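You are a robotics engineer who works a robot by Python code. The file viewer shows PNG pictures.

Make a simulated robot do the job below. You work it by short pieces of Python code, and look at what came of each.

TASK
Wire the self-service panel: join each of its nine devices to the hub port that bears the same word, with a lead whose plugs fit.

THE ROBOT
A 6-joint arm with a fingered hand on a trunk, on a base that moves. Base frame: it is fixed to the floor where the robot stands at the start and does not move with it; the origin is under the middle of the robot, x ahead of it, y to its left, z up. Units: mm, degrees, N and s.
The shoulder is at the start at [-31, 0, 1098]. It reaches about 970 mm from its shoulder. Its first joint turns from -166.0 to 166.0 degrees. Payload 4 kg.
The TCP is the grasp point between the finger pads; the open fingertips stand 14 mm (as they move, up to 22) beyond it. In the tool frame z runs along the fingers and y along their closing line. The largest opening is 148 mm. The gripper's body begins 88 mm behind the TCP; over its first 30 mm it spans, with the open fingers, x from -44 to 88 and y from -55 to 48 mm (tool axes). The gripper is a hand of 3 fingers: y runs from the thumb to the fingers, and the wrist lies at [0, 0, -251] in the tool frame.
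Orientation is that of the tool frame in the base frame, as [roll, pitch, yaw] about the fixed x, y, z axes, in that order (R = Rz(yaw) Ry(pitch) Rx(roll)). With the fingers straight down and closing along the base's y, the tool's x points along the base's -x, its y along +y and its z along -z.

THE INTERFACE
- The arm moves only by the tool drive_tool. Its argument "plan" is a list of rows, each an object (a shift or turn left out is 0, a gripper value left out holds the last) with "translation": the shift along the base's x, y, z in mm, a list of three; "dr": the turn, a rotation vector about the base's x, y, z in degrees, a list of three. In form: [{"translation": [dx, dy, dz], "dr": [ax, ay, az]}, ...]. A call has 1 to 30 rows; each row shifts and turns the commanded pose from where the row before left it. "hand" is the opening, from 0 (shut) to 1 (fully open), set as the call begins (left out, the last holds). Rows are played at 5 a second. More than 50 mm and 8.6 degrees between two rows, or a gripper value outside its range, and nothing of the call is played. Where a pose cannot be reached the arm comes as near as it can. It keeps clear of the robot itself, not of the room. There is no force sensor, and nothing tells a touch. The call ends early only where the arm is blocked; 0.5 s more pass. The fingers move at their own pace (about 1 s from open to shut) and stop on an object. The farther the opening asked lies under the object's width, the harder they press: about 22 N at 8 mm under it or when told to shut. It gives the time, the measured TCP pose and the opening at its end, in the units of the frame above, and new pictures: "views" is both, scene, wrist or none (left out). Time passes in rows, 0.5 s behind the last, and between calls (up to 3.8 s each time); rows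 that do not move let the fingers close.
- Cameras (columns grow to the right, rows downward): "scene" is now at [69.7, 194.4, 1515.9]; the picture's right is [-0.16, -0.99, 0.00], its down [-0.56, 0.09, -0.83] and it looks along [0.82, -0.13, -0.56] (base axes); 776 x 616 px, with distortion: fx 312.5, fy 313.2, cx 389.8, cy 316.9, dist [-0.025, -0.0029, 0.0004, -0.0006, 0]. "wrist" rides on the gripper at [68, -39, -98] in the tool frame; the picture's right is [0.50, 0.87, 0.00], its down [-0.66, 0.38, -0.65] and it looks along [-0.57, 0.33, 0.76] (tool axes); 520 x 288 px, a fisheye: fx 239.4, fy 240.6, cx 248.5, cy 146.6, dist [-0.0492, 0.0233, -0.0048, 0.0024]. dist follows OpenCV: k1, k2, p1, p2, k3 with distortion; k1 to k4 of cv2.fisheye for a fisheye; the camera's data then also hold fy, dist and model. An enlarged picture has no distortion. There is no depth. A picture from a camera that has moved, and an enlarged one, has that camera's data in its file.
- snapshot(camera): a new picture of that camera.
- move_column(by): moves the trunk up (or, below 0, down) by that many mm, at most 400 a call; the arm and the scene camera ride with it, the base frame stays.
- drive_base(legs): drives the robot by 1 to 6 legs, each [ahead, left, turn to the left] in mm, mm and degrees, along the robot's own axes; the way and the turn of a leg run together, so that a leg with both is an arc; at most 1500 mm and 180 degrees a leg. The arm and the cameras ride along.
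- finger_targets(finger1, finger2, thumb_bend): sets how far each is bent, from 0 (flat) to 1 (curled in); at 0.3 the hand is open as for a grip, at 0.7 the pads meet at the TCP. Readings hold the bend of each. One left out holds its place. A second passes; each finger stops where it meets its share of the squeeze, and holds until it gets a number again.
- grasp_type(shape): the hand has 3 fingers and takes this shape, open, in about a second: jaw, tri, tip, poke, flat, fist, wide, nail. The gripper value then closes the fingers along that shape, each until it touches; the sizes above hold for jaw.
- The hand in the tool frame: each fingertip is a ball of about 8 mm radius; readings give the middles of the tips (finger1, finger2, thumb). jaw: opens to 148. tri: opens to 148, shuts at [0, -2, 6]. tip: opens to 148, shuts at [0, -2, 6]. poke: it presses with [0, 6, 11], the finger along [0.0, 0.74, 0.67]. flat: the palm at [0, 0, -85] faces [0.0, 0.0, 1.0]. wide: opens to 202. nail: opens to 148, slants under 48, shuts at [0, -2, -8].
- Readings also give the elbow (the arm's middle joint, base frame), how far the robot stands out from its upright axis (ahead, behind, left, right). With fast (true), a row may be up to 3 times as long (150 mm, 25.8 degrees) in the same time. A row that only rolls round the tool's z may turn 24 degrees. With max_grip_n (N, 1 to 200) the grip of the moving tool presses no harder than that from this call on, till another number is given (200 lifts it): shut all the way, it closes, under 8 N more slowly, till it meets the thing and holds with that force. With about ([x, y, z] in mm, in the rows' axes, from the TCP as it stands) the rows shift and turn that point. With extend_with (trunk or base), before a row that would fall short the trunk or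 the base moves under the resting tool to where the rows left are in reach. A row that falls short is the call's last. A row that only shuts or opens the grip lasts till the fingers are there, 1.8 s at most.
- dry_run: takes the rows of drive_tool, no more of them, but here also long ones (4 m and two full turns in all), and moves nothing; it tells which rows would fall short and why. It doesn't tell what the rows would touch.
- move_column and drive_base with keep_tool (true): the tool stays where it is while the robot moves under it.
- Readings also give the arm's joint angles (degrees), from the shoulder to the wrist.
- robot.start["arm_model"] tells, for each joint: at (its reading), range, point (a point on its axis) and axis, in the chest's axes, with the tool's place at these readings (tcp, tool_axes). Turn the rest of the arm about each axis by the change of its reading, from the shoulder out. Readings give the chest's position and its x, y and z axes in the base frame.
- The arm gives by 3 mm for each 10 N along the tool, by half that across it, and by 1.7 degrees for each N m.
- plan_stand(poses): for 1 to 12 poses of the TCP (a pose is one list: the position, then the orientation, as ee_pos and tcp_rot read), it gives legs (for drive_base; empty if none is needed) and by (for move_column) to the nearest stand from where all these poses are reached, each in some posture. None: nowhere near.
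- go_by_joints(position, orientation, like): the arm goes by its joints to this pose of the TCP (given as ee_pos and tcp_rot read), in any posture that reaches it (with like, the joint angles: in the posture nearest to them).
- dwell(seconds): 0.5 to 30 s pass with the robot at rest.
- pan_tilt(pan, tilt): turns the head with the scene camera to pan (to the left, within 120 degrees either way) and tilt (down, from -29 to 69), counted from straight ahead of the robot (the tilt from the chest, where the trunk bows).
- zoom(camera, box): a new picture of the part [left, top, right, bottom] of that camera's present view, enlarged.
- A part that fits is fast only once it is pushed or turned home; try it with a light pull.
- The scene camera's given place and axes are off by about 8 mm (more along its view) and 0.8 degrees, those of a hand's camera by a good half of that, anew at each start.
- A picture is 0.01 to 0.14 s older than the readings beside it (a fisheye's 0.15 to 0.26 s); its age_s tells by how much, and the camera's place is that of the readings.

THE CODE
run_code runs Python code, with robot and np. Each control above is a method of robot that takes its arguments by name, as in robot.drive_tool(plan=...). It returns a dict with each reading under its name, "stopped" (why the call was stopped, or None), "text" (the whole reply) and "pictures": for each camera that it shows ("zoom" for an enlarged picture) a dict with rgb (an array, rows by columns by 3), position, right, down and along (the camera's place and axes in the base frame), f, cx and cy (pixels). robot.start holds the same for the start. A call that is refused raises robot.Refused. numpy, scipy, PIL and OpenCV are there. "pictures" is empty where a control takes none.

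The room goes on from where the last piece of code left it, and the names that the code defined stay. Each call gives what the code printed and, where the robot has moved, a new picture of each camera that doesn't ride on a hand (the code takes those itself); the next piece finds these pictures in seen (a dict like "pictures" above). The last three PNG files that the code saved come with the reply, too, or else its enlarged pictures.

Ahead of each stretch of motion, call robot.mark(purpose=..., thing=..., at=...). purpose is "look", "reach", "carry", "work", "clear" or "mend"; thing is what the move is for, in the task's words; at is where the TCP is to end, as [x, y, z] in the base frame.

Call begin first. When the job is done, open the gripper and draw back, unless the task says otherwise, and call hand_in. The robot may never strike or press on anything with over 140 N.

Request:
begin()

```text
The code runs in /workdir/runs/start0.
time_s: 0.0
ee_pos: [380.2, -183.3, 1192.3]
tcp_rot: [-180.0, 0.1, 179.9]
opening: 147.9
shape: jaw
bend: [0.3, 0.3, 0.3]
fingertips: [[71.2, 41.6, 6.5], [-70.6, 41.5, 6.1], [-0.2, -81.8, 6.3]]
joint angles: [27.4, 2.1, 0.0, 89.1, 4.1, 81.0, -117.8]
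elbow: [72.6, -21.9, 1459.2]
trunk travel left (down, up): [-250.0, 67.0]
robot x, y, heading: [-2.3, -3.8, 0.0]
stands out: [463.0, 293.0, 348.0, 274.0]
chest position: [-61.7, -0.3, 1102.6]
chest axes: [[0.988, 0.0, -0.1542], [0.0, 1.0, 0.0], [0.1542, 0.0, 0.988]]
head pan, tilt: [-9.2, 34.2]
at 0 s; pictures: scene
```

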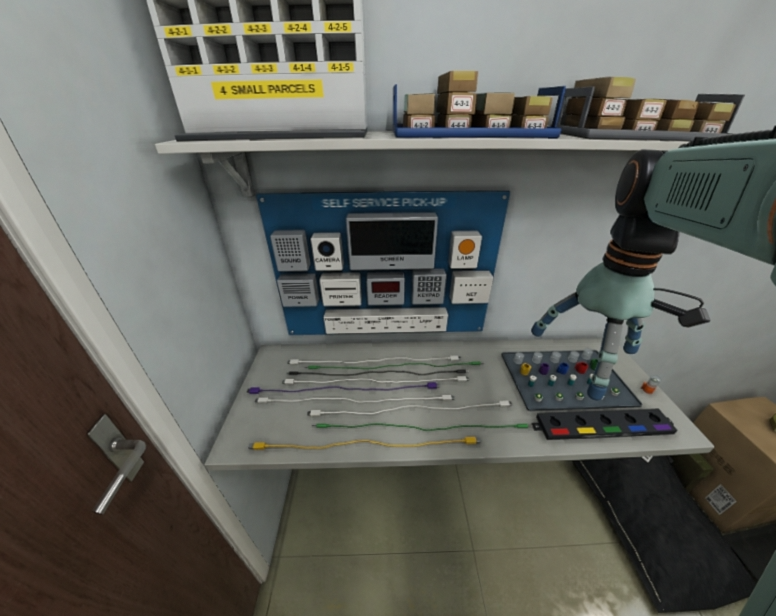

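```python
import json
print({k:v for k,v in robot.start.items() if k not in ('pictures','text')})
from PIL import Image
def save(p,name): Image.fromarray(p['rgb']).save(name)
def cam(p): return {k:(np.round(v,4).tolist() if not isinstance(v,str) else v) for k,v in p.items() if k!='rgb'}
print(cam(robot.start['pictures']['scene']))
Z={}
for n,b in dict(panel=[255,185,515,345],hub=[315,295,455,345],leads=[235,345,545,465]).items():
    r=robot.zoom(camera='scene',box=b); Z[n]=r['pictures']['zoom']; print(Z[n]['rgb'].shape,cam(Z[n])); save(Z[n],n+'.png')
```

```text
{'stopped': None, 'time_s': 0.0, 'ee_pos': [380.2, -183.3, 1192.3], 'tcp_rot': [-180.0, 0.1, 179.9], 'opening': 147.9, 'shape': 'jaw', 'bend': [0.3, 0.3, 0.3], 'fingertips': [[71.2, 41.6, 6.5], [-70.6, 41.5, 6.1], [-0.2, -81.8, 6.3]], 'joint angles': [27.4, 2.1, 0.0, 89.1, 4.1, 81.0, -117.8], 'elbow': [72.6, -21.9, 1459.2], 'trunk travel left (down, up)': [-250.0, 67.0], 'robot x, y, heading': [-2.3, -3.8, 0.0], 'stands out': [463.0, 293.0, 348.0, 274.0], 'chest position': [-61.7, -0.3, 1102.6], 'chest axes': [[0.988, 0.0, -0.1542], [0.0, 1.0, 0.0], [0.1542, 0.0, 0.988]], 'head pan, tilt': [-9.2, 34.2], 'arm_model': {'at': [27.4, 2.07, 0.0, 89.06, 4.12, 80.99, -117.77], 'range': [[-164.0, 164.0], [-84.0, 118.0], [0.0, 0.0], [2.0, 147.0], [-164.0, 164.0], [-115.0, 115.0], [-172.0, 172.0]], 'point': [[30.0, 0.0, -167.5], [30.0, 0.0, 0.0], [33.6, -1.9, 112.2], [75.8, -23.7, 372.8], [174.6, -75.0, 408.6], [383.2, -183.1, 404.0], [394.0, -183.1, 334.8]], 'axis': [[0.0, 0.0, -1.0], [0.4602, 0.8878, 0.0], [0.0, 0.0, 0.0], [0.4602, 0.8878, 0.0], [0.8876, -0.4601, -0.0198], [0.4603, 0.8849, 0.0719], [0.1544, 0.0, -0.988]], 'slides': [False, False, False, False, False, False, False], 'tcp': [421.9, -183.1, 156.3], 'tool_axes':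 [[-0.988, -0.0001, -0.1544], [-0.0001, 1.0, -0.0001], [0.1544, 0.0, -0.988]]}}
{'position': [69.7, 194.4, 1515.9], 'right': [-0.1599, -0.9871, 0.0], 'down': [-0.5551, 0.0899, -0.8269], 'along': [0.8163, -0.1322, -0.5623], 'f': 312.5, 'cx': 389.8, 'cy': 316.9, 'fy': 313.2, 'dist': [-0.025, -0.0029, 0.0004, -0.0006, 0.0], 'model': 'radial', 'age_s': 0.022}
(616, 776, 3) {'position': [69.7, 194.4, 1515.9], 'right': [-0.1599, -0.9871, 0.0], 'down': [-0.5551, 0.0899, -0.8269], 'along': [0.8163, -0.1322, -0.5623], 'f': 923.3, 'cx': 401.9, 'cy': 462.5, 'age_s': 0.022}
(616, 776, 3) {'position': [69.7, 194.4, 1515.9], 'right': [-0.1599, -0.9871, 0.0], 'down': [-0.5551, 0.0899, -0.8269], 'along': [0.8163, -0.1322, -0.5623], 'f': 1729.5, 'cx': 414.2, 'cy': 290.5, 'age_s': 0.022}
(616, 776, 3) {'position': [69.7, 194.4, 1515.9], 'right': [-0.1599, -0.9871, 0.0], 'down': [-0.5551, 0.0899, -0.8269], 'along': [0.8163, -0.1322, -0.5623], 'f': 772.4, 'cx': 386.9, 'cy': 88.2, 'age_s': 0.022}
at 0 s; pictures: panel.png, hub.png, leads.png
```

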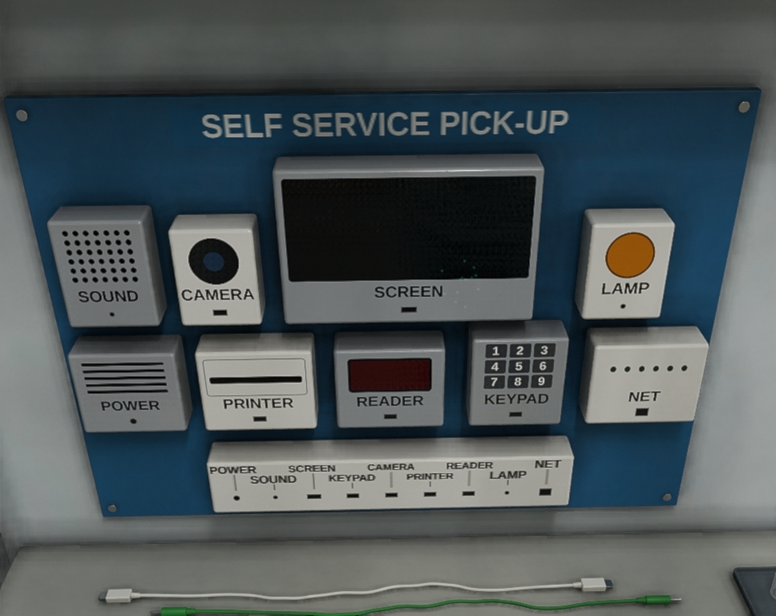

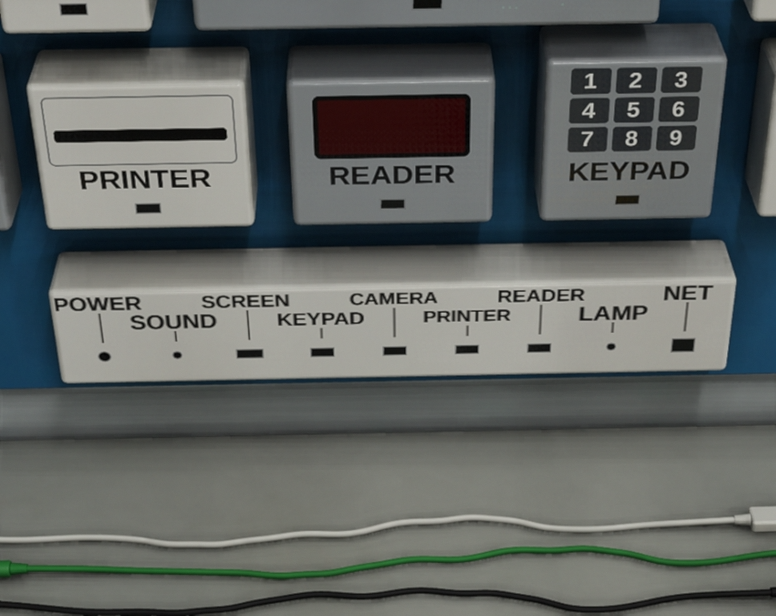

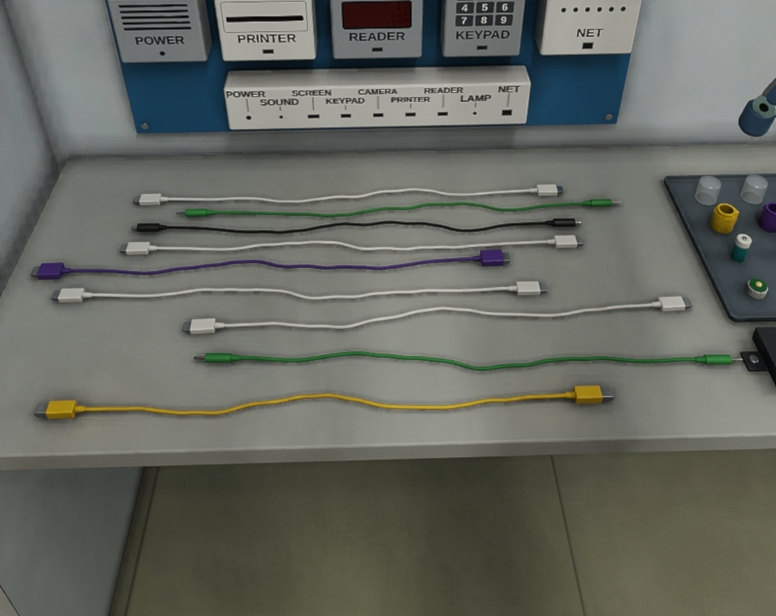

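```python
def zoom(box,name=None,camera='scene'):
    r=robot.zoom(camera=camera,box=[float(x) for x in box]); p=r['pictures']['zoom']
    if name: Z[name]=p; save(p,name+'.png')
    return p
zoom([235,345,365,455],'l0');zoom([420,345,545,455],'r0');
r=robot.snapshot(camera='wrist');save(r['pictures']['wrist'],'w0.png');print(cam(r['pictures']['wrist']))
```

```text
{'position': [312.1, -222.7, 1289.4], 'right': [-0.5016, 0.8652, 0.0017], 'down': [0.6559, 0.3789, 0.6529], 'along': [0.5642, 0.3285, -0.7574], 'f': 239.4, 'cx': 248.5, 'cy': 146.6, 'fy': 240.6, 'dist': [-0.0492, 0.0233, -0.0048, 0.0024], 'model': 'fisheye', 'age_s': 0.195}
at 0 s; pictures: l0.png, r0.png, w0.png
```

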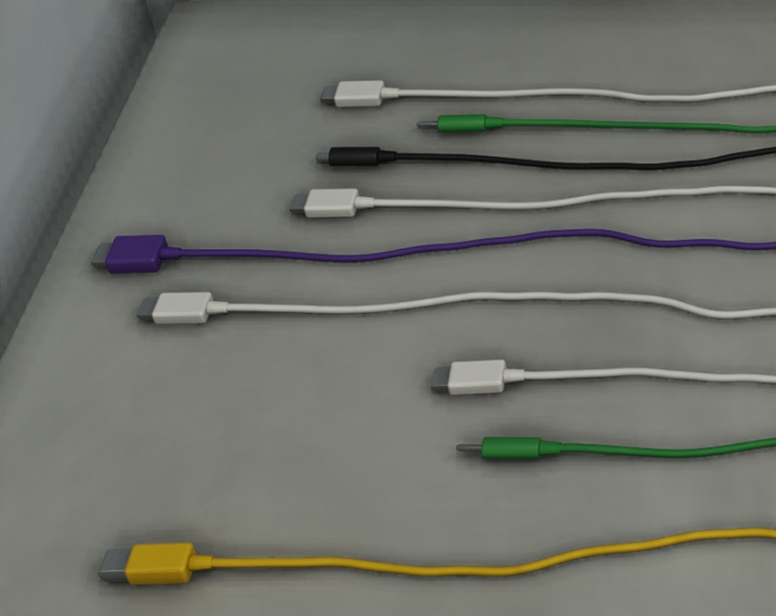

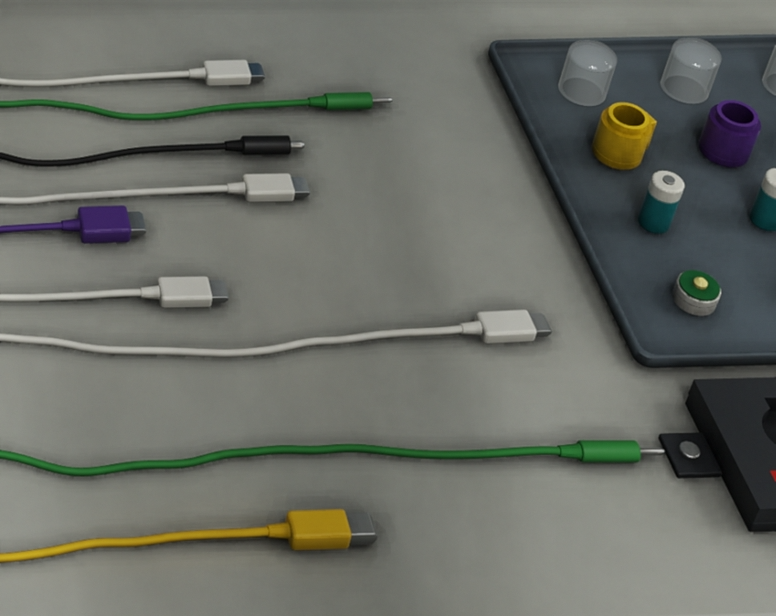

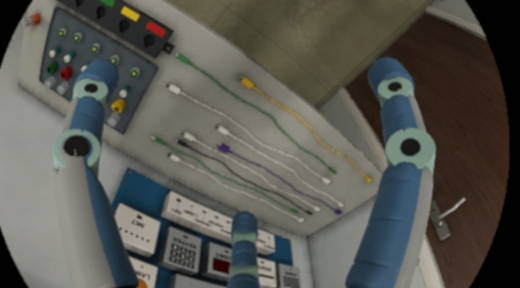

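```python
zoom([140,60,400,240],'w1','wrist');zoom([100,150,320,288],'w2','wrist')
print(cam(Z['w1']),cam(Z['w2']), Z['w1']['rgb'].shape)
```

```text
{'position': [312.1, -222.7, 1289.4], 'right': [-0.5016, 0.8652, 0.0017], 'down': [0.6559, 0.3789, 0.6529], 'along': [0.5642, 0.3285, -0.7574], 'f': 389.7, 'cx': 204.9, 'cy': 251.9, 'age_s': 0.195} {'position': [312.1, -222.7, 1289.4], 'right': [-0.5016, 0.8652, 0.0017], 'down': [0.6559, 0.3789, 0.6529], 'along': [0.5642, 0.3285, -0.7574], 'f': 422.1, 'cx': 368.0, 'cy': 82.3, 'age_s': 0.195} (520, 520, 3)
at 0 s; pictures: w1.png, w2.png
```

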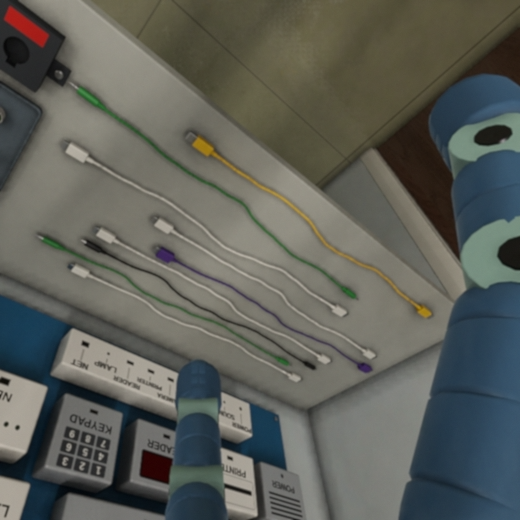

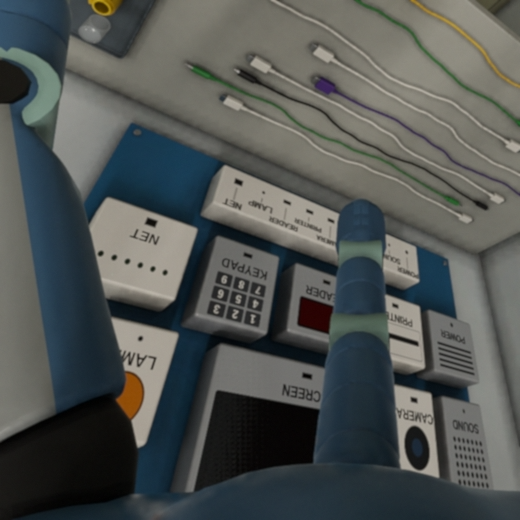

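```python
import cv2
from scipy.spatial.transform import Rotation as Ro
def ray(p,u,v):
    fy=p.get('fy',p['f'])
    x=(u-p['cx'])/p['f']; y=(v-p['cy'])/fy
    if p.get('model')=='radial':
        K=np.array([[p['f'],0,p['cx']],[0,fy,p['cy']],[0,0,1.]]);x,y=cv2.undistortPoints(np.array([[[u,v]]],float),K,np.array(p['dist']))[0,0]
    elif p.get('model')=='fisheye':
        K=np.array([[p['f'],0,p['cx']],[0,fy,p['cy']],[0,0,1.]]);x,y=cv2.fisheye.undistortPoints(np.array([[[u,v]]],float),K,np.array(p['dist']))[0,0]
    d=x*np.array(p['right'])+y*np.array(p['down'])+np.array(p['along'])
    return np.array(p['position'],float),d/np.linalg.norm(d)
def tri(rays):
    A=np.zeros((3,3));b=np.zeros(3)
    for o,d in rays:
        M=np.eye(3)-np.outer(d,d);A+=M;b+=M@o
    X=np.linalg.solve(A,b)
    return X,[np.linalg.norm(np.cross(X-o,d)) for o,d in rays]
def proj(p,X):
    X=np.atleast_2d(np.array(X,float))-np.array(p['position'])
    c=np.c_[X@np.array(p['right']),X@np.array(p['down']),X@np.array(p['along'])]
    fy=p.get('fy',p['f']);K=np.array([[p['f'],0,p['cx']],[0,fy,p['cy']],[0,0,1.]])
    if p.get('model')=='radial': return cv2.projectPoints(c[:,None],np.zeros(3),np.zeros(3),K,np.array(p['dist']))[0][:,0]
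    if p.get('model')=='fisheye':
        r=np.hypot(c[:,0],c[:,1]);th=np.arctan2(r,c[:,2]);k=p['dist']
        td=th*(1+k[0]*th**2+k[1]*th**4+k[2]*th**6+k[3]*th**8)
        return np.c_[p['f']*td*c[:,0]/r+p['cx'],fy*td*c[:,1]/r+p['cy']]
    return np.c_[p['f']*c[:,0]/c[:,2]+p['cx'],fy*c[:,1]/c[:,2]+p['cy']]
np.set_printoptions(precision=1,suppress=True,linewidth=150)
pairs={'yelR':(('r0',318,529),('w1',204,146)),'yelL':(('l0',160,563),('w1',424,311)),'w4R':(('r0',507,326),('w1',77,152)),'w4L':(('l0',477,377),('w1',339,311)),
'w1R':(('r0',227,72),('w1',80,271)),'w1L':(('l0',359,93),('w1',294,377)),'purR':(('r0',105,224),('w1',165,255)),'purL':(('l0',137,253),('w1',365,367)),
'hubNET':(('panel',545,492),('w2',238,182)),'NET':(('panel',642,412),('w2',151,222)),'KEYPAD':(('panel',515,414),('w2',256,256)),'SCREEN':(('panel',409,310),('w2',307,376)),'POWER':(('panel',133,421),('w2',452,324)),'SOUND':(('panel',112,314),('w2',461,412)),
'screwBR':(('panel',667,497),('w2',137,132)),'screwBL':(('panel',112,508),('w2',444,264))}
for k,v in pairs.items():
    X,e=tri([ray(Z[n],u,w) for n,u,w in v]);print(k,X,np.array(e))
```

```text
yelR [527.4 -99.  776.6] [2.9 2.9]
yelL [608.  458.5 774.2] [2.8 2.8]
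w4R [ 634.7 -251.5  765.6] [4.5 4.5]
w4L [696.  314.1 771.2] [2.4 2.4]
w1R [ 869.  -171.5  758. ] [1.9 1.9]
w1L [941.9 397.4 763.5] [2.8 2.8]
purR [744.5 -53.8 767.6] [1.4 1.4]
purL [817.6 509.1 769. ] [2.7 2.7]
hubNET [ 922.6 -116.8  867.2] [0.2 0.2]
NET [ 911.4 -217.3  976. ] [0.6 0.6]
KEYPAD [905.6 -66.5 990. ] [0.7 0.7]
SCREEN [ 936.7   45.8 1112.6] [3.5 3.5]
POWER [978.2 348.4 982.1] [3.1 3.1]
SOUND [ 984.9  348.8 1111.3] [6.1 6.1]
screwBR [ 955.8 -293.3  812.6] [1.7 1.7]
screwBL [1040.1  403.8  825. ] [5.3 5.3]
at 0 s; pictures: none, as the robot has not moved
```

```python
zoom([520,240,720,410],'hand');zoom([570,310,660,410],'hand2');zoom([0,0,520,288],'w3','wrist')
```

```text
at 0 s; pictures: hand.png, hand2.png, w3.png
```

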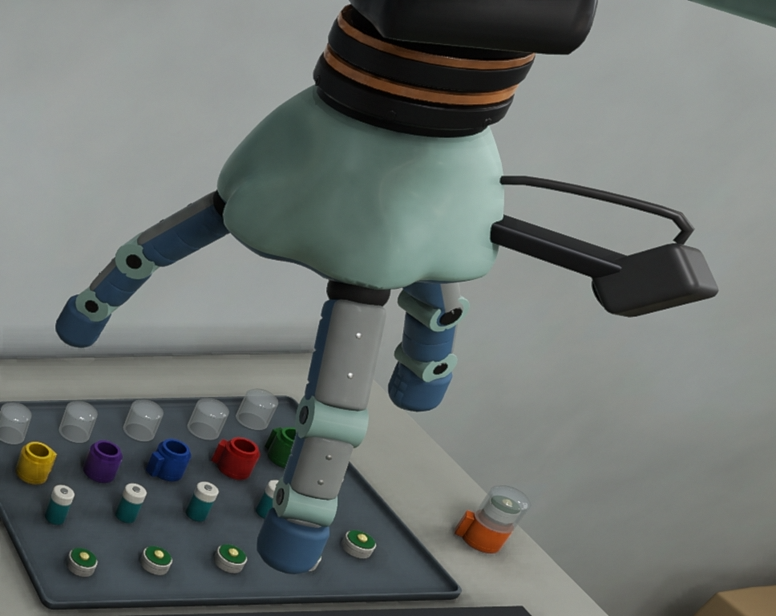

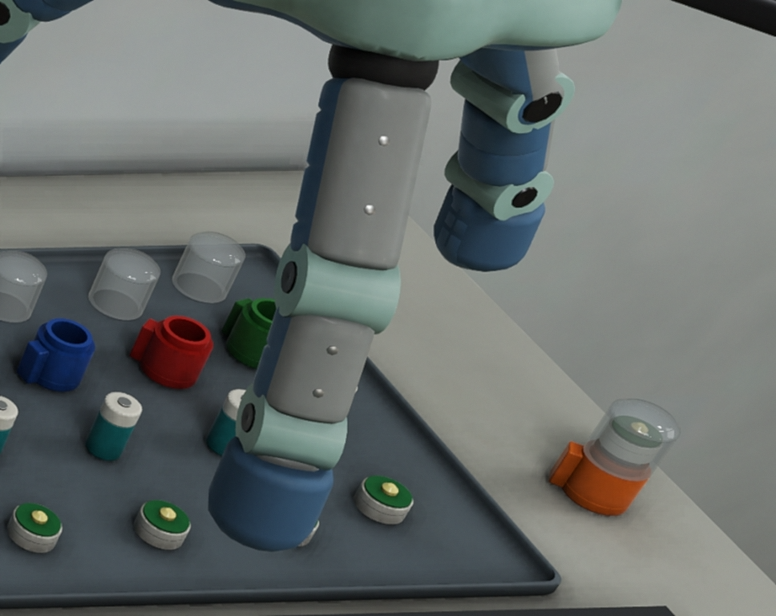

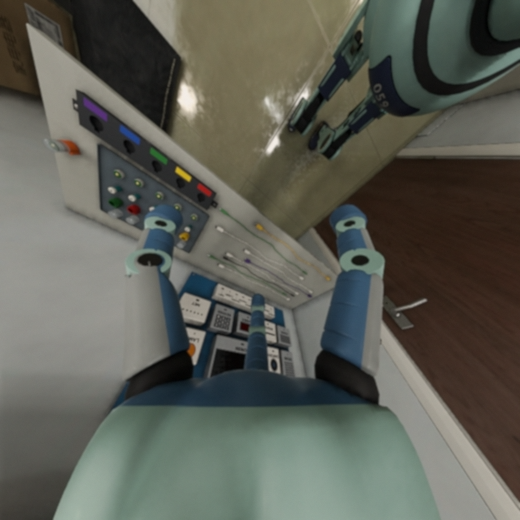

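```python
zoom([320,295,390,345],'hubL');zoom([385,295,455,345],'hubR');zoom([440,415,500,455],'yelR')
```

```text
at 0 s; pictures: hubL.png, hubR.png, yelR.png
```

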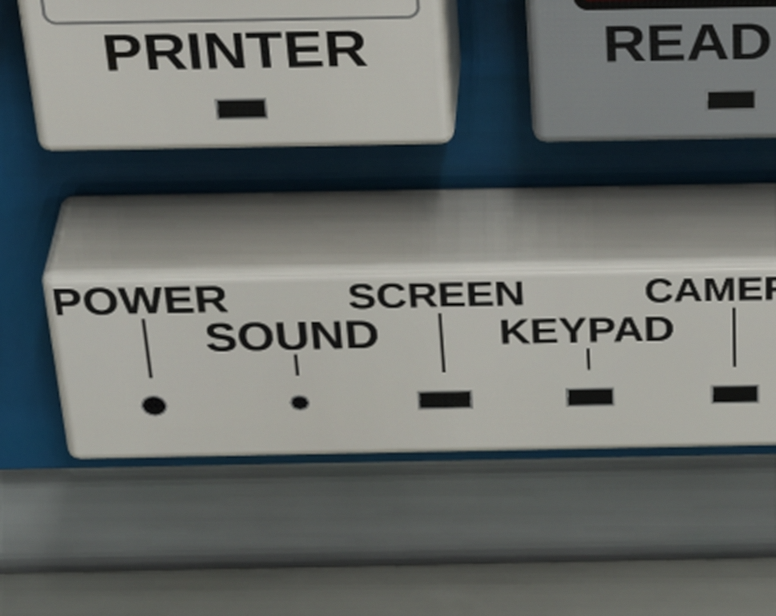

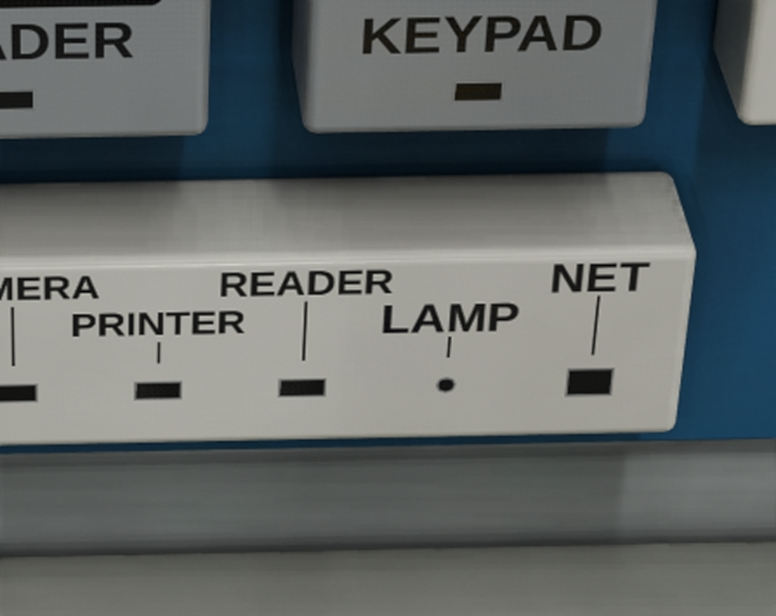

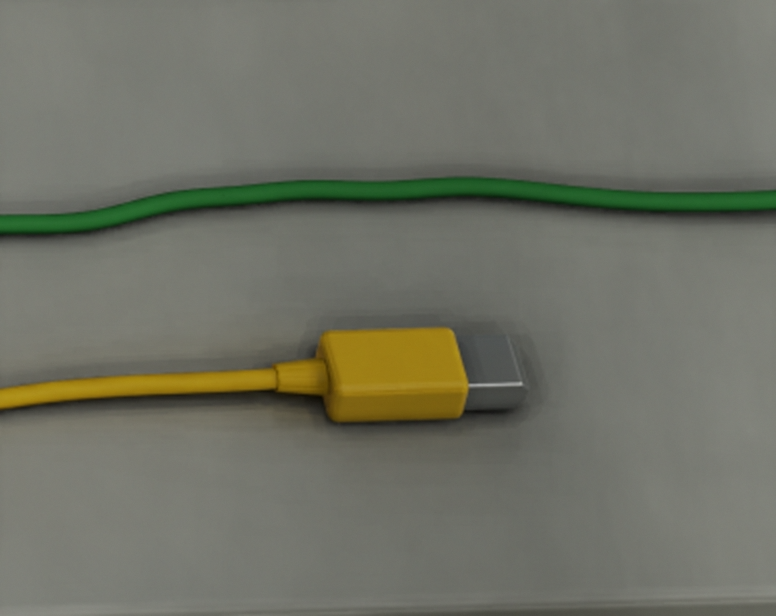

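```python
def onz(p,u,v,z):
    o,d=ray(p,u,v);return o+d*(z-o[2])/d[2]
def onpl(p,u,v,P0,n):
    o,d=ray(p,u,v);return o+d*np.dot(np.array(P0)-o,n)/np.dot(d,n)
S0=robot.start['pictures']['scene']
p=Z['yelR']
for uv in [(322,329),(455,328),(467,390),(332,392),(515,335),(524,384)]: print(uv,onz(p,*uv,780))
for uv in [(464,419),(331,421)]: print(uv,onz(p,*uv,765))
print('table')
for uv in [(205,465),(714,448),(260,345),(640,339)]: print(uv,onz(S0,*uv,765))
# panel verticals
p=Z['panel']
def pl_n(p,a,b):
    n=np.cross(ray(p,*a)[1],ray(p,*b)[1]);return n/np.linalg.norm(n)
L=pl_n(p,(6,98),(104,517));R=pl_n(p,(761,89),(677,505));T=pl_n(p,(6,98),(761,89));B=pl_n(p,(104,517),(677,505))
v=np.cross(L,R);print('vert',np.round(v/np.linalg.norm(v)*1000));h=np.cross(T,B);print('hor',np.round(h/np.linalg.norm(h)*1000))
F=pl_n(S0,(205,465),(714,448));Sh=pl_n(S0,(157,143),(600,139))
h=np.cross(F,Sh);print('hor',np.round(h/np.linalg.norm(h)*1000))
zoom([140,60,420,230],'shelf');zoom([240,365,300,405],'purL');zoom([460,385,520,435],'w4R')
```

```text
(322, 329) [541.  -86.8 780. ]
(455, 328) [ 536.8 -114.4  780. ]
(467, 390) [ 522.6 -111.3  780. ]
(332, 392) [526.6 -83.6 780. ]
(515, 335) [ 533.2 -126.2  780. ]
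(524, 384) [ 522.  -123.5  780. ]
(464, 419) [ 525.4 -114.3  765. ]
(331, 421) [529.4 -86.6 765. ]
table
(205, 465) [575.5 588.3 765. ]
(714, 448) [ 396.5 -750.6  765. ]
(260, 345) [1052.1  533.4  765. ]
(640, 339) [ 850.1 -931.3  765. ]
vert [   -3.    -5. -1000.]
hor [133. 991.  -5.]
hor [-136. -991.    6.]
at 0 s; pictures: shelf.png, purL.png, w4R.png
```

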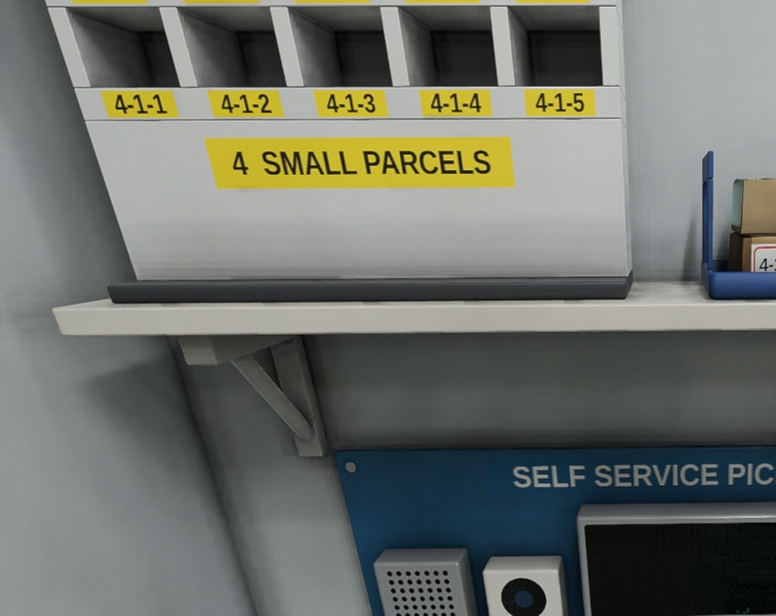

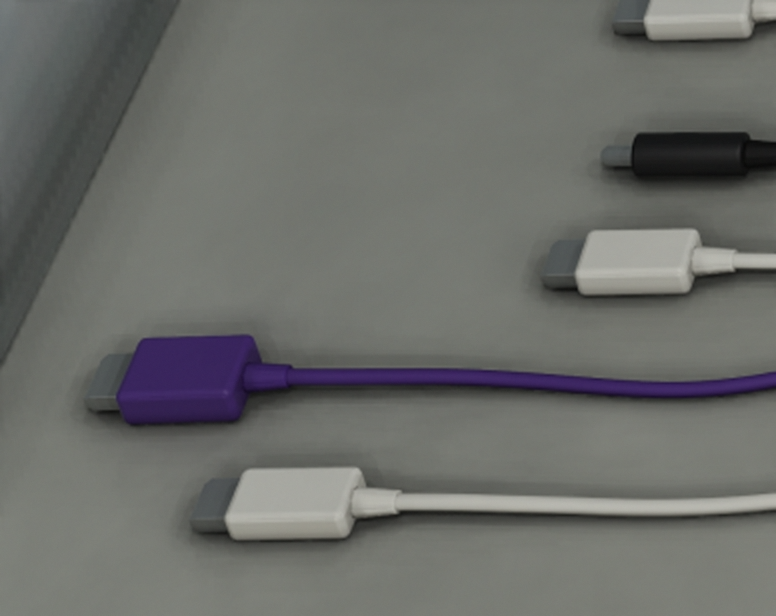

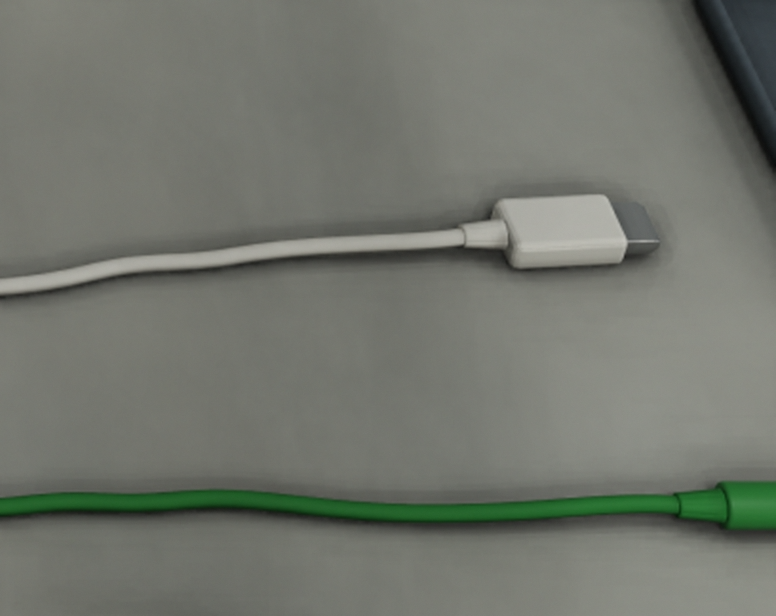

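```python
YAW=-7.7
def Rz(a): return Ro.from_euler('z',a,degrees=True).as_matrix()
RW=Rz(YAW);U=RW[:,0];V=RW[:,1]
toW=lambda X:np.array(X)@RW
frW=lambda X:np.array(X)@RW.T
for k,v in pairs.items():
    X,e=tri([ray(Z[n],u,w) for n,u,w in v]);print(k,toW(X))
print('table')
for uv in [(205,465),(714,448),(260,345),(640,339)]: print(uv,toW(onz(S0,*uv,768)))
p=Z['panel']
for k,uv in dict(SOUND=(112,314),CAMERA=(220,313),SCREEN=(409,310),LAMP=(623,306),POWER=(133,421),PRINTER=(260,419),READER=(390,417),KEYPAD=(515,414),NET=(642,412),hP=(236,498),hN=(545,492)).items():
    print(k,toW(onpl(p,*uv,U*925,U)))
print('panel',[toW(onpl(p,*uv,U*978,U)) for uv in [(6,98),(104,517),(761,89),(677,505)]])
p=Z['shelf']
print('bracket',[toW(onpl(p,*uv,U*985,U)) for uv in [(300,338),(325,455)]])
for uu in (750,780,800,830): print(uu,[toW(onpl(p,*uv,U*uu,U)) for uv in [(52,308),(62,334),(700,331),(185,365)]])
p=Z['w4R']
for uv in [(500,198),(608,195),(625,238),(514,241)]: print(uv,toW(onz(p,*uv,779)))
for uv in [(623,264),(514,268)]: print(uv,toW(onz(p,*uv,768)))
p=Z['purL']
for uv in [(141,338),(256,335),(240,391),(121,395)]: print(uv,toW(onz(p,*uv,780)))
for uv in [(124,423),(241,421)]: print(uv,toW(onz(p,*uv,768)))
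for uv in [(634,133),(634,176),(748,132),(748,175),(602,156)]: print(uv,toW(onz(p,*uv,773)))
```

```text
yelR [535.9 -27.4 776.6]
yelL [541.1 535.8 774.2]
w4R [ 662.6 -164.2  765.6]
w4L [647.6 404.5 771.2]
w1R [884.1 -53.5 758. ]
w1L [880.1 520.  763.5]
purR [745.   46.4 767.6]
purL [742.1 614.1 769. ]
hubNET [929.9   7.9 867.2]
NET [932.3 -93.2 976. ]
KEYPAD [906.3  55.4 990. ]
SCREEN [ 922.1  170.9 1112.6]
POWER [922.8 476.3 982.1]
SOUND [ 929.3  477.6 1111.3]
screwBR [ 986.4 -162.6  812.6]
screwBL [976.6 539.5 825. ]
table
(205, 465) [489.7 658.2 768. ]
(714, 448) [ 491.7 -687.1  768. ]
(260, 345) [967.4 667.7 768. ]
(640, 339) [ 963.5 -805.   768. ]
SOUND [ 925.   478.3 1106.7]
CAMERA [ 925.   367.2 1106.5]
SCREEN [ 925.   171.5 1107.5]
LAMP [ 925.   -51.8 1109.3]
POWER [925.  477.8 977.1]
PRINTER [925.  337.1 977.4]
READER [925.  192.2 977.7]
KEYPAD [925.   52.2 979.4]
NET [925.  -90.8 979.7]
hP [925.  374.7 868.8]
hN [925.    9.  870.6]
panel [array([ 978. ,  555.9, 1307.8]), array([978. , 553.8, 803.4]), array([ 978. , -171. , 1311.9]), array([ 978. , -173.9,  808. ])]
bracket [array([ 985. ,  568.6, 1413.9]), array([ 985. ,  571.4, 1302.7])]
750 [array([ 750. ,  650.8, 1459.2]), array([ 750. ,  650.7, 1442.4]), array([ 750. ,  178.4, 1443.1]), array([ 750. ,  568. , 1421.4])]
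780 [array([ 780. ,  669.9, 1456.8]), array([ 780. ,  669.7, 1439.3]), array([ 780. ,  177.4, 1440. ]), array([ 780. ,  583.5, 1417.4])]
800 [array([ 800. ,  682.6, 1455.2]), array([ 800. ,  682.4, 1437.2]), array([ 800. ,  176.8, 1438. ]), array([ 800. ,  593.9, 1414.8])]
830 [array([ 830. ,  701.6, 1452.8]), array([ 830. ,  701.5, 1434.1]), array([ 830. ,  175.8, 1434.9]), array([ 830. ,  609.4, 1410.7])]
(500, 198) [ 667.3 -145.   779. ]
(608, 195) [ 667.5 -172.1  779. ]
(625, 238) [ 654.1 -171.6  779. ]
(514, 241) [ 653.9 -144.2  779. ]
(623, 264) [ 655.2 -173.9  768. ]
(514, 268) [ 654.7 -146.7  768. ]
(141, 338) [741.5 623.2 780. ]
(256, 335) [741.7 595.2 780. ]
(240, 391) [723.5 593.2 780. ]
(121, 395) [723.  621.7 780. ]
(124, 423) [725.  624.7 768. ]
(241, 421) [724.9 596.3 768. ]
(634, 133) [817.5 522.  773. ]
(634, 176) [801.6 518.2 773. ]
(748, 132) [817.1 492.1 773. ]
(748, 175) [801.2 488.6 773. ]
(602, 156) [809.2 528.3 773. ]
at 0 s; pictures: none, as the robot has not moved
```

```python
for uv in [(262,583),(297,470),(270,560),(250,615),(577,465),(660,610)]: print(uv,toW(onz(S0,*uv,0)))
for vv in (680,620): print([toW(onpl(S0,*uv,V*vv,V)) for uv in [(115,440),(100,512),(135,460)]])
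def Rtool(psi,tilt=25,roll=0):
    # A1 grip: plug tip heading psi (wall frame, 0 = into wall)
    R0=np.array([[-1,0,0],[0,1,0],[0,0,-1.]])
    return RW@Rz(psi)@Ro.from_euler('x',roll,degrees=True).as_matrix()@Ro.from_euler('y',-tilt,degrees=True).as_matrix()@R0
print(Rtool(0))
def pose(Pw,R): return list(map(float,frW(Pw)))+list(map(float,Ro.from_matrix(R).as_euler('xyz',degrees=True)))
P=[pose([905,375,870],Rtool(0)),pose([905,9,870],Rtool(0)),pose([905,478,1107],Rtool(0)),pose([905,-52,1107],Rtool(0)),pose([905,-91,978],Rtool(0)),
pose([882,-53,776],Rtool(-90)),pose([882,520,776],Rtool(90)),pose([735,609,776],Rtool(90)),pose([536,-27,776],Rtool(-90)),pose([536,536,776],Rtool(90)),pose([600,-190,776],Rtool(-90)),pose([845,-120,776],Rtool(-90))]
r=robot.plan_stand(poses=P);print(r)
```

```text
(262, 583) [454.6 686.4   0. ]
(297, 470) [914.8 647.    0. ]
(270, 560) [531.  676.1   0. ]
(250, 615) [358.5 702.6   0. ]
(577, 465) [ 896.9 -783.3    0. ]
(660, 610) [ 313.2 -811.5    0. ]
[array([ 379.5,  680. , 1032.7]), array([288.9, 680. , 963.9]), array([384.5, 680. , 962.5])]
[array([ 337.3,  620. , 1093.4]), array([ 258. ,  620. , 1033.2]), array([ 341.6,  620. , 1031.9])]
[[-0.9  0.1  0.4]
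 [ 0.1  1.  -0.1]
 [-0.4  0.  -0.9]]
{'stopped': None, 'text': 'legs: [[375.0, 225.0, 0.0]]\nby: 0.0', 'legs': [[375.0, 225.0, 0.0]], 'by': 0.0, 'pictures': {}}
at 0 s; pictures: scene
```

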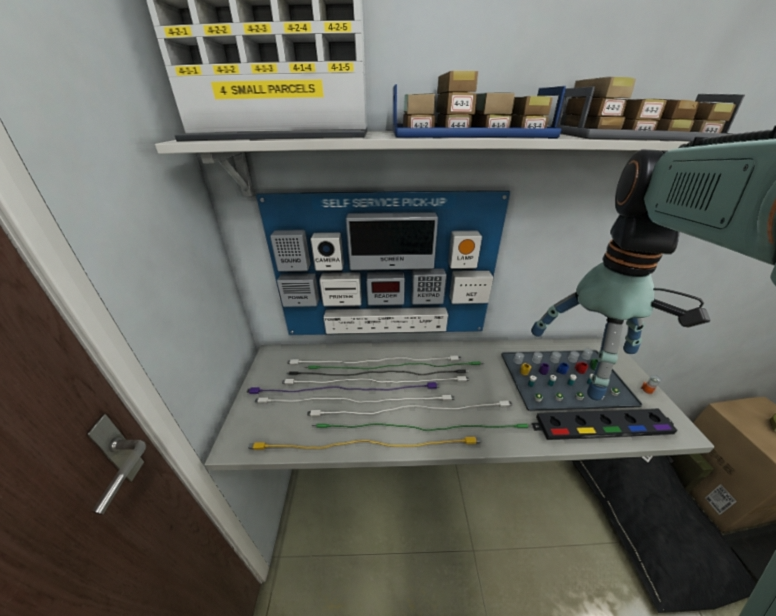

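```python
AM=robot.start['arm_model']
def fk_chest(q):
    T=np.eye(4);pts=[]
    for i in range(7):
        p=np.array(AM['point'][i]);a=np.array(AM['axis'][i]);pts.append(T[:3,:3]@p+T[:3,3])
        if np.linalg.norm(a)<.5: continue
        R=Ro.from_rotvec(a/np.linalg.norm(a)*np.radians(q[i]-AM['at'][i])).as_matrix()
        M=np.eye(4);M[:3,:3]=R;M[:3,3]=p-R@p;T=T@M
    return T[:3,:3]@np.array(AM['tcp'])+T[:3,3],T[:3,:3]@np.array(AM['tool_axes']).T,np.array(pts)
from scipy.optimize import least_squares
LO=np.array([r[0] for r in AM['range']]);HI=np.array([r[1] for r in AM['range']]);IDX=[0,1,3,4,5,6]
def ik(P,R,cp,cR,q0):
    Pc=cR.T@(np.array(P)-cp);Rc=cR.T@R
    def f(x):
        q=np.zeros(7);q[IDX]=x;p,r,_=fk_chest(q)
        return np.r_[p-Pc,200*Ro.from_matrix(r@Rc.T).as_rotvec()]
    s=least_squares(f,np.clip(np.array(q0)[IDX],LO[IDX]+.1,HI[IDX]-.1),bounds=(LO[IDX],HI[IDX]))
    q=np.zeros(7);q[IDX]=s.x
    return q,np.linalg.norm(s.fun),fk_chest(q)[2]@cR.T+cp
cR0=np.array(robot.start['chest axes']).T;cp0=np.array(robot.start['chest position'])
print(fk_chest(AM['at'])[2]@cR0.T+cp0)
p=zoom([300,0,520,140],'w4','wrist');print(cam(p))
```

```text
[[ -57.9   -0.3  932.5]
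 [ -32.1   -0.3 1098. ]
 [ -11.2   -2.2 1208.3]
 [  70.7  -24.  1459.2]
 [ 173.8  -75.3 1479.4]
 [ 379.2 -183.4 1442.7]
 [ 379.2 -183.4 1372.6]]
{'position': [312.1, -222.7, 1289.4], 'right': [-0.5016, 0.8652, 0.0017], 'down': [0.6559, 0.3789, 0.6529], 'along': [0.5642, 0.3285, -0.7574], 'f': 245.6, 'cx': -7.0, 'cy': 526.7, 'age_s': 0.195}
at 0 s; pictures: w4.png
```

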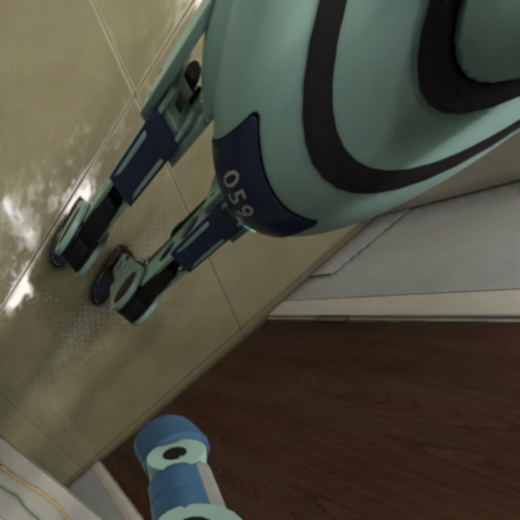

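```python
p=Z['w4']
for uv in [(236,192),(215,170),(245,228),(275,237),(345,190),(215,60)]: print(uv,onpl(p,*uv,[0,-4,0],np.array([0,1.,0])),onpl(p,*uv,[0,-50,0],np.array([0,1.,0])))
for uv in [(55,262),(97,302),(75,200)]: print(onz(p,*uv,10))
def chest_at(u,v,hd,dz=0):
    Rb=Rz(YAW+hd);o=frW([u,v,0]);return o+Rb@(cp0-np.array([-2.3,-3.8,0]))+[0,0,dz],Rb@cR0
tests={'hubP':([905,375,870],0),'hubN':([905,9,870],0),'SOUND':([905,478,1107],0),'LAMP':([905,-52,1107],0),'NET':([905,-91,978],0),'POW':([905,478,978],0),'SCR':([905,171,1107],0),
'w1R':([882,-53,776],-90),'w1L':([882,520,776],90),'pL':([735,609,776],90),'yR':([536,-27,776],-90),'yL':([536,536,776],90),'g2R':([600,-190,776],-90),'g1R':([845,-120,776],-90)}
for st in [(230,200,0),(280,200,0)]:
  cp,cR=chest_at(*st);print(st)
  for k,(Pw,psi) in tests.items():
    q0=np.array(AM['at']);q0[0]=0;q0[1]=40;q0[6]=-145-psi*0
    best=None
    for q6 in (-150,0,150):
        q0[6]=q6;q,e,pts=ik(frW(Pw),Rtool(psi),cp,cR,q0)
        if best is None or e<best[1]-.01: best=(q,e,pts)
    q,e,pts=best;print(k,q,round(e,1),toW(pts[3]),toW(pts[5]))
```

```text
(236, 192) [ 41.8  -4.  750.8] [ 98.6 -50.  864.1]
(215, 170) [-16.5  -4.  624.2] [ 52.6 -50.  764.1]
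(245, 228) [ 95.5  -4.  840.7] [141.1 -50.  935.1]
(275, 237) [115.8  -4.  908.1] [157.1 -50.  988.3]
(345, 190) [ 92.4  -4.  945.4] [ 138.6  -50.  1017.8]
(215, 60) [-323.8   -4.   171.4] [-190.   -50.   406.6]
[  76.2 -101.3   10. ]
[ 77.5 106.3  10. ]
[ -62.4 -133.5   10. ]
(230, 200, 0)
hubP [-16.2  46.4   0.   73.4 -18.9  28.7 -59.8] 0.0 [ 518.   286.3 1281.8] [ 799.   375.  1097.2]
hubN [  18.2   47.5    0.    71.3   20.2   30.2 -122.9] 0.0 [ 518.2  109.3 1275.9] [ 799.     9.  1097.2]
SOUND [-26.3  42.2   0.   41.8 -15.7  65.8 -61.1] 0.0 [ 486.7  327.5 1308.2] [ 799.   478.  1334.2]
LAMP [  24.7   39.9    0.    46.    15.1   63.6 -117.8] 0.0 [ 482.4   91.  1320.1] [ 799.   -52.  1334.2]
NET [  27.1   47.     0.    54.2   19.5   49.7 -125.9] 0.0 [ 498.9   66.9 1281.8] [ 799.   -91.  1205.2]
POW [-25.5  45.    0.   57.7 -19.   47.6 -55.3] 0.0 [ 497.1  329.2 1292.2] [ 799.   478.  1205.2]
SCR [  3.3  27.9   0.   66.3   2.4  52.  -94.2] 0.0 [ 454.4  191.3 1375.3] [ 799.   171.  1334.2]
w1R [ 12.3  70.5   0.   38.7 -26.4  59.4   1. ] 0.0 [ 566.9  125.4 1131.1] [ 881.9   53.  1003.2]
w1L [ -17.    78.5    0.    22.    23.4   65.6 -172. ] 1.1 [ 559.7  313.3 1079.9] [ 883.3  414.9 1003.5]
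pL [ -29.6   55.9    0.    72.7   27.9   35.6 -172. ] 7.5 [ 512.3  367.1 1230.1] [ 736.3  512.3 1007.2]
yR [  19.8   35.2    0.   130.7   82.2  -20.7 -102.6] 0.0 [ 473.6  120.  1342.8] [ 536.    78.9 1003.2]
yL [-33.2  38.2   0.  122.1  95.3  16.2 118.7] 0.0 [ 458.1  346.7 1331.7] [ 536.   430.  1003.2]
g2R [ 35.1  44.    0.  104.5 -58.4  18.2  21. ] 0.0 [ 470.2   38.3 1301.6] [ 600.   -84.  1003.2]
g1R [ 18.5  66.1   0.   48.9 -27.   51.7  -2. ] 0.0 [ 553.5   90.3 1161.4] [ 844.9  -14.  1003.2]
(280, 200, 0)
hubP [-17.5  40.1   0.   87.  -26.2  22.4 -50.8] 0.0 [ 545.2  285.  1317.1] [ 799.   375.  1097.2]
hubN [  19.7   41.1    0.    85.1   27.6   24.  -132.1] 0.0 [ 545.4  110.8 1312.2] [ 799.     9.  1097.2]
SOUND [-28.5  31.5   0.   61.6 -18.3  57.7 -55.7] 0.0 [ 494.6  312.4 1362.6] [ 799.   478.  1334.2]
LAMP [  26.8   29.8    0.    64.5   17.6   56.1 -122.8] 0.0 [ 490.7  104.7 1370.1] [ 799.   -52.  1334.2]
NET [  29.3   38.7    0.    70.5   23.6   42.9 -132.7] 0.0 [ 519.    74.6 1327.8] [ 799.   -91.  1205.2]
POW [-27.6  37.1   0.   73.4 -23.1  41.1 -48.7] 0.0 [ 517.   322.  1335.6] [ 799.   478.  1205.2]
SCR [  3.7  19.3   0.   80.7   2.8  46.2 -95. ] 0.0 [ 460.4  193.3 1410. ] [ 799.   171.  1334.2]
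w1R [ 13.3  59.9   0.   62.1 -30.8  47.8   7.7] 0.0 [ 604.   124.8 1199.3] [ 881.9   53.  1003.2]
w1L [-17.3  61.5   0.   60.2  34.1  45.2 172. ] 13.1 [ 600.1  306.9 1190.4] [873.3 400.3 996.7]
pL [-30.8  50.4   0.   87.6  43.   26.7 172. ] 5.5 [ 548.   363.8 1263.2] [ 732.3  496.5 1000. ]
yR [ 22.7  34.1   0.  138.8  61.9 -22.4 -83.9] 0.0 [ 514.8  110.2 1348.8] [ 536.    78.9 1003.2]
yL [-37.4  36.8   0.  129.5 119.9  16.8  97.3] 0.0 [ 492.9  358.  1340.6] [ 536.   430.  1003.2]
g2R [ 38.6  41.5   0.  112.8 -77.8  14.4  37.9] 0.0 [ 503.2   30.9 1316.7] [ 600.   -84.  1003.2]
g1R [ 19.9  57.7   0.   67.8 -31.6  41.9   3.6] 0.0 [ 589.2   89.1 1214.9] [ 845.   -14.  1003.2]
at 0 s; pictures: none, as the robot has not moved
```

```python
LOG=[]
def rd(r):
    global last
    last=r;LOG.append({k:v for k,v in r.items() if k not in('pictures','text')})
    return r
def show(r,keys=('stopped','time_s','ee_pos','tcp_rot','opening','bend','fingertips','joint angles','robot x, y, heading','stands out','chest position')):
    print({k:r.get(k) for k in keys})
robot.mark(purpose='reach',thing='first white lead',at=frW([882,-53,776]).tolist())
r=rd(robot.finger_targets(finger1=0.56,finger2=0.685,thumb_bend=0.685));show(r)
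zoom([545,270,675,410],'hand3');zoom([130,20,370,260],'w5','wrist')
```

```text
{'stopped': None, 'time_s': 1.3, 'ee_pos': [380.2, -183.3, 1192.3], 'tcp_rot': [-180.0, 0.1, 179.9], 'opening': 35.3, 'bend': [0.51, 0.59, 0.68], 'fingertips': [[35.8, 21.1, 10.1], [-23.5, 12.6, 9.4], [-0.1, -13.8, 7.1]], 'joint angles': [27.4, 2.1, 0.0, 89.1, 4.1, 81.0, -117.8], 'robot x, y, heading': [-2.3, -3.8, 0.0], 'stands out': [440.0, 293.0, 348.0, 260.0], 'chest position': [-61.7, -0.3, 1102.6]}
at 1 s; pictures: scene, hand3.png, w5.png
```

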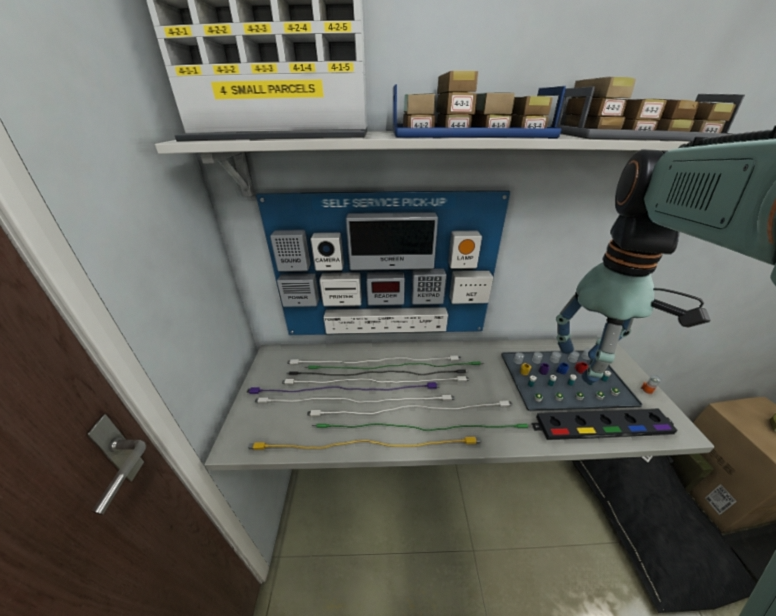

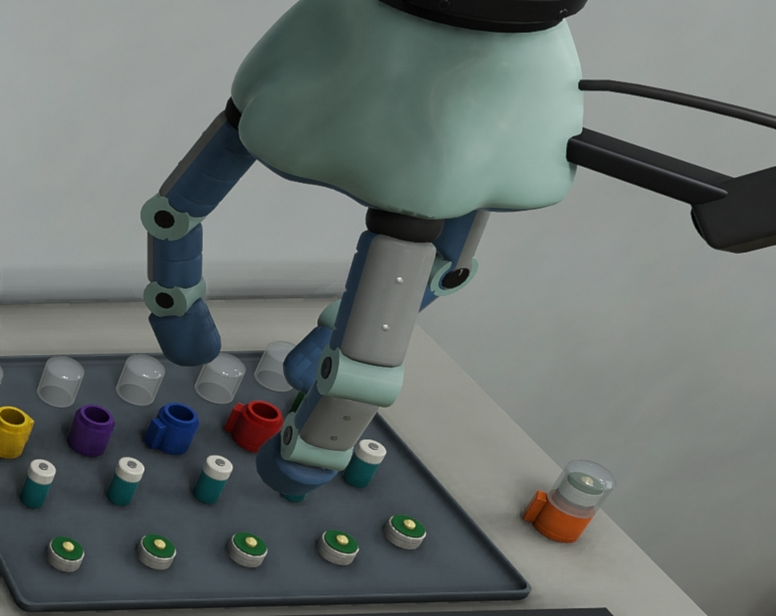

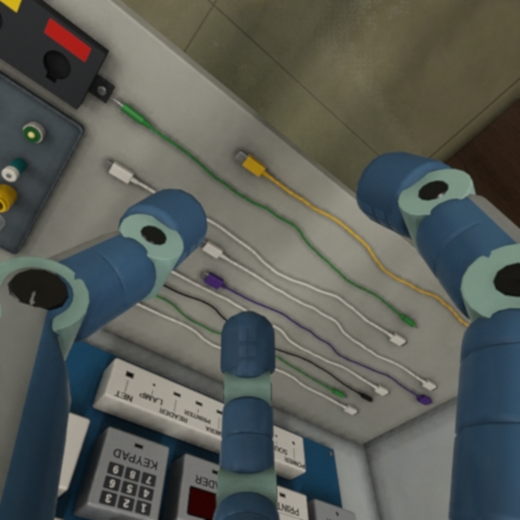

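```python
print(r['text'])
r=robot.snapshot(camera='wrist');print(r['text']);print(r.keys())
save(r['pictures']['wrist'],'w6.png')
```

```text
time_s: 1.3
ee_pos: [380.2, -183.3, 1192.3]
tcp_rot: [-180.0, 0.1, 179.9]
opening: 35.3
shape: fingers
bend: [0.51, 0.59, 0.68]
fingertips: [[35.8, 21.1, 10.1], [-23.5, 12.6, 9.4], [-0.1, -13.8, 7.1]]
joint angles: [27.4, 2.1, 0.0, 89.1, 4.1, 81.0, -117.8]
elbow: [70.4, -24.8, 1461.4]
trunk travel left (down, up): [-250.0, 67.0]
robot x, y, heading: [-2.3, -3.8, 0.0]
stands out: [440.0, 293.0, 348.0, 260.0]
chest position: [-61.7, -0.3, 1102.6]
chest axes: [[0.988, 0.0, -0.1542], [0.0, 1.0, 0.0], [0.1542, 0.0, 0.988]]
head pan, tilt: [-9.2, 34.2]
taken
dict_keys(['stopped', 'text', 'taken', 'pictures'])
at 1 s; pictures: w6.png
```

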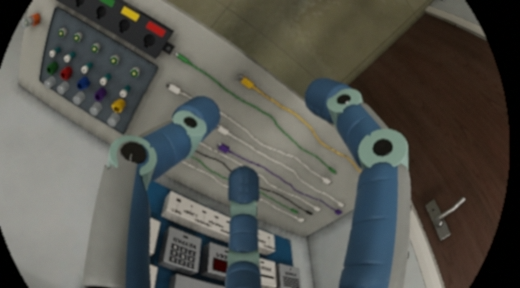

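```python
r=rd(robot.drive_base(legs=[[260,187,-7.7]]));show(r);print(r['chest axes'],r['head pan, tilt'],toW(r['robot x, y, heading'][:2]+[0]))
S1=r['pictures']['scene'];print(cam(S1))
```

```text
{'stopped': None, 'time_s': 3.7, 'ee_pos': [622.5, -64.2, 1192.0], 'tcp_rot': [-179.9, 0.1, 172.1], 'opening': 26.5, 'bend': [0.56, 0.68, 0.68], 'fingertips': [[29.3, 16.5, 5.3], [-10.2, 5.6, 6.0], [0.6, -12.0, 5.9]], 'joint angles': [27.4, 2.1, 0.0, 89.0, 4.1, 81.0, -117.8], 'robot x, y, heading': [269.1, 174.2, -8.0], 'stands out': [432.0, 293.0, 348.0, 260.0], 'chest position': [211.7, 177.1, 1102.2]}
[[0.9788, -0.1356, -0.1535], [0.1373, 0.9905, 0.0004], [0.152, -0.0214, 0.9882]] [-9.2, 34.2] [243.3 208.7   0. ]
{'position': [366.9, 351.9, 1516.0], 'right': [-0.294, -0.9558, -0.0005], 'down': [-0.5367, 0.1655, -0.8274], 'along': [0.7909, -0.243, -0.5616], 'f': 312.5, 'cx': 389.8, 'cy': 316.9, 'fy': 313.2, 'dist': [-0.025, -0.0029, 0.0004, -0.0006, 0.0], 'model': 'radial', 'age_s': 0.048}
at 4 s; pictures: scene
```

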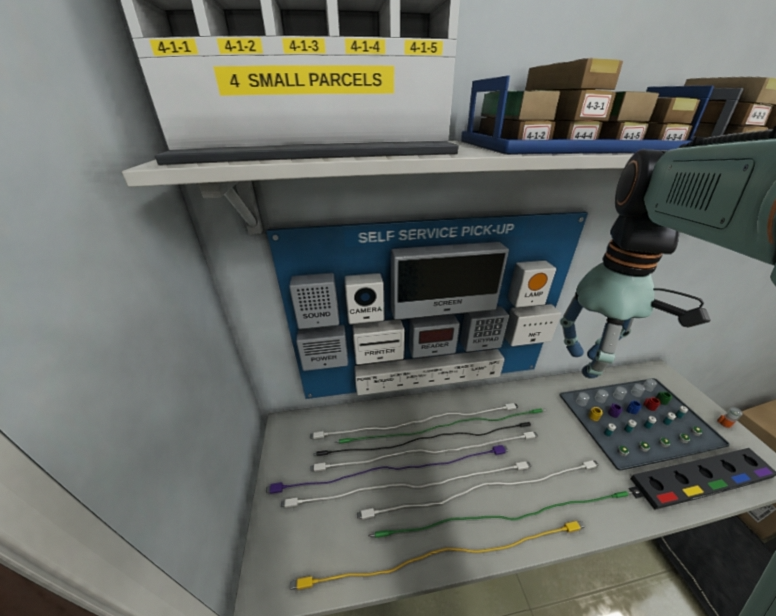

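```python
zoom([545,270,675,410],'hand4');zoom([130,20,370,260],'w7','wrist');zoom([280,235,580,405],'panel1')
```

```text
at 4 s; pictures: hand4.png, w7.png, panel1.png
```

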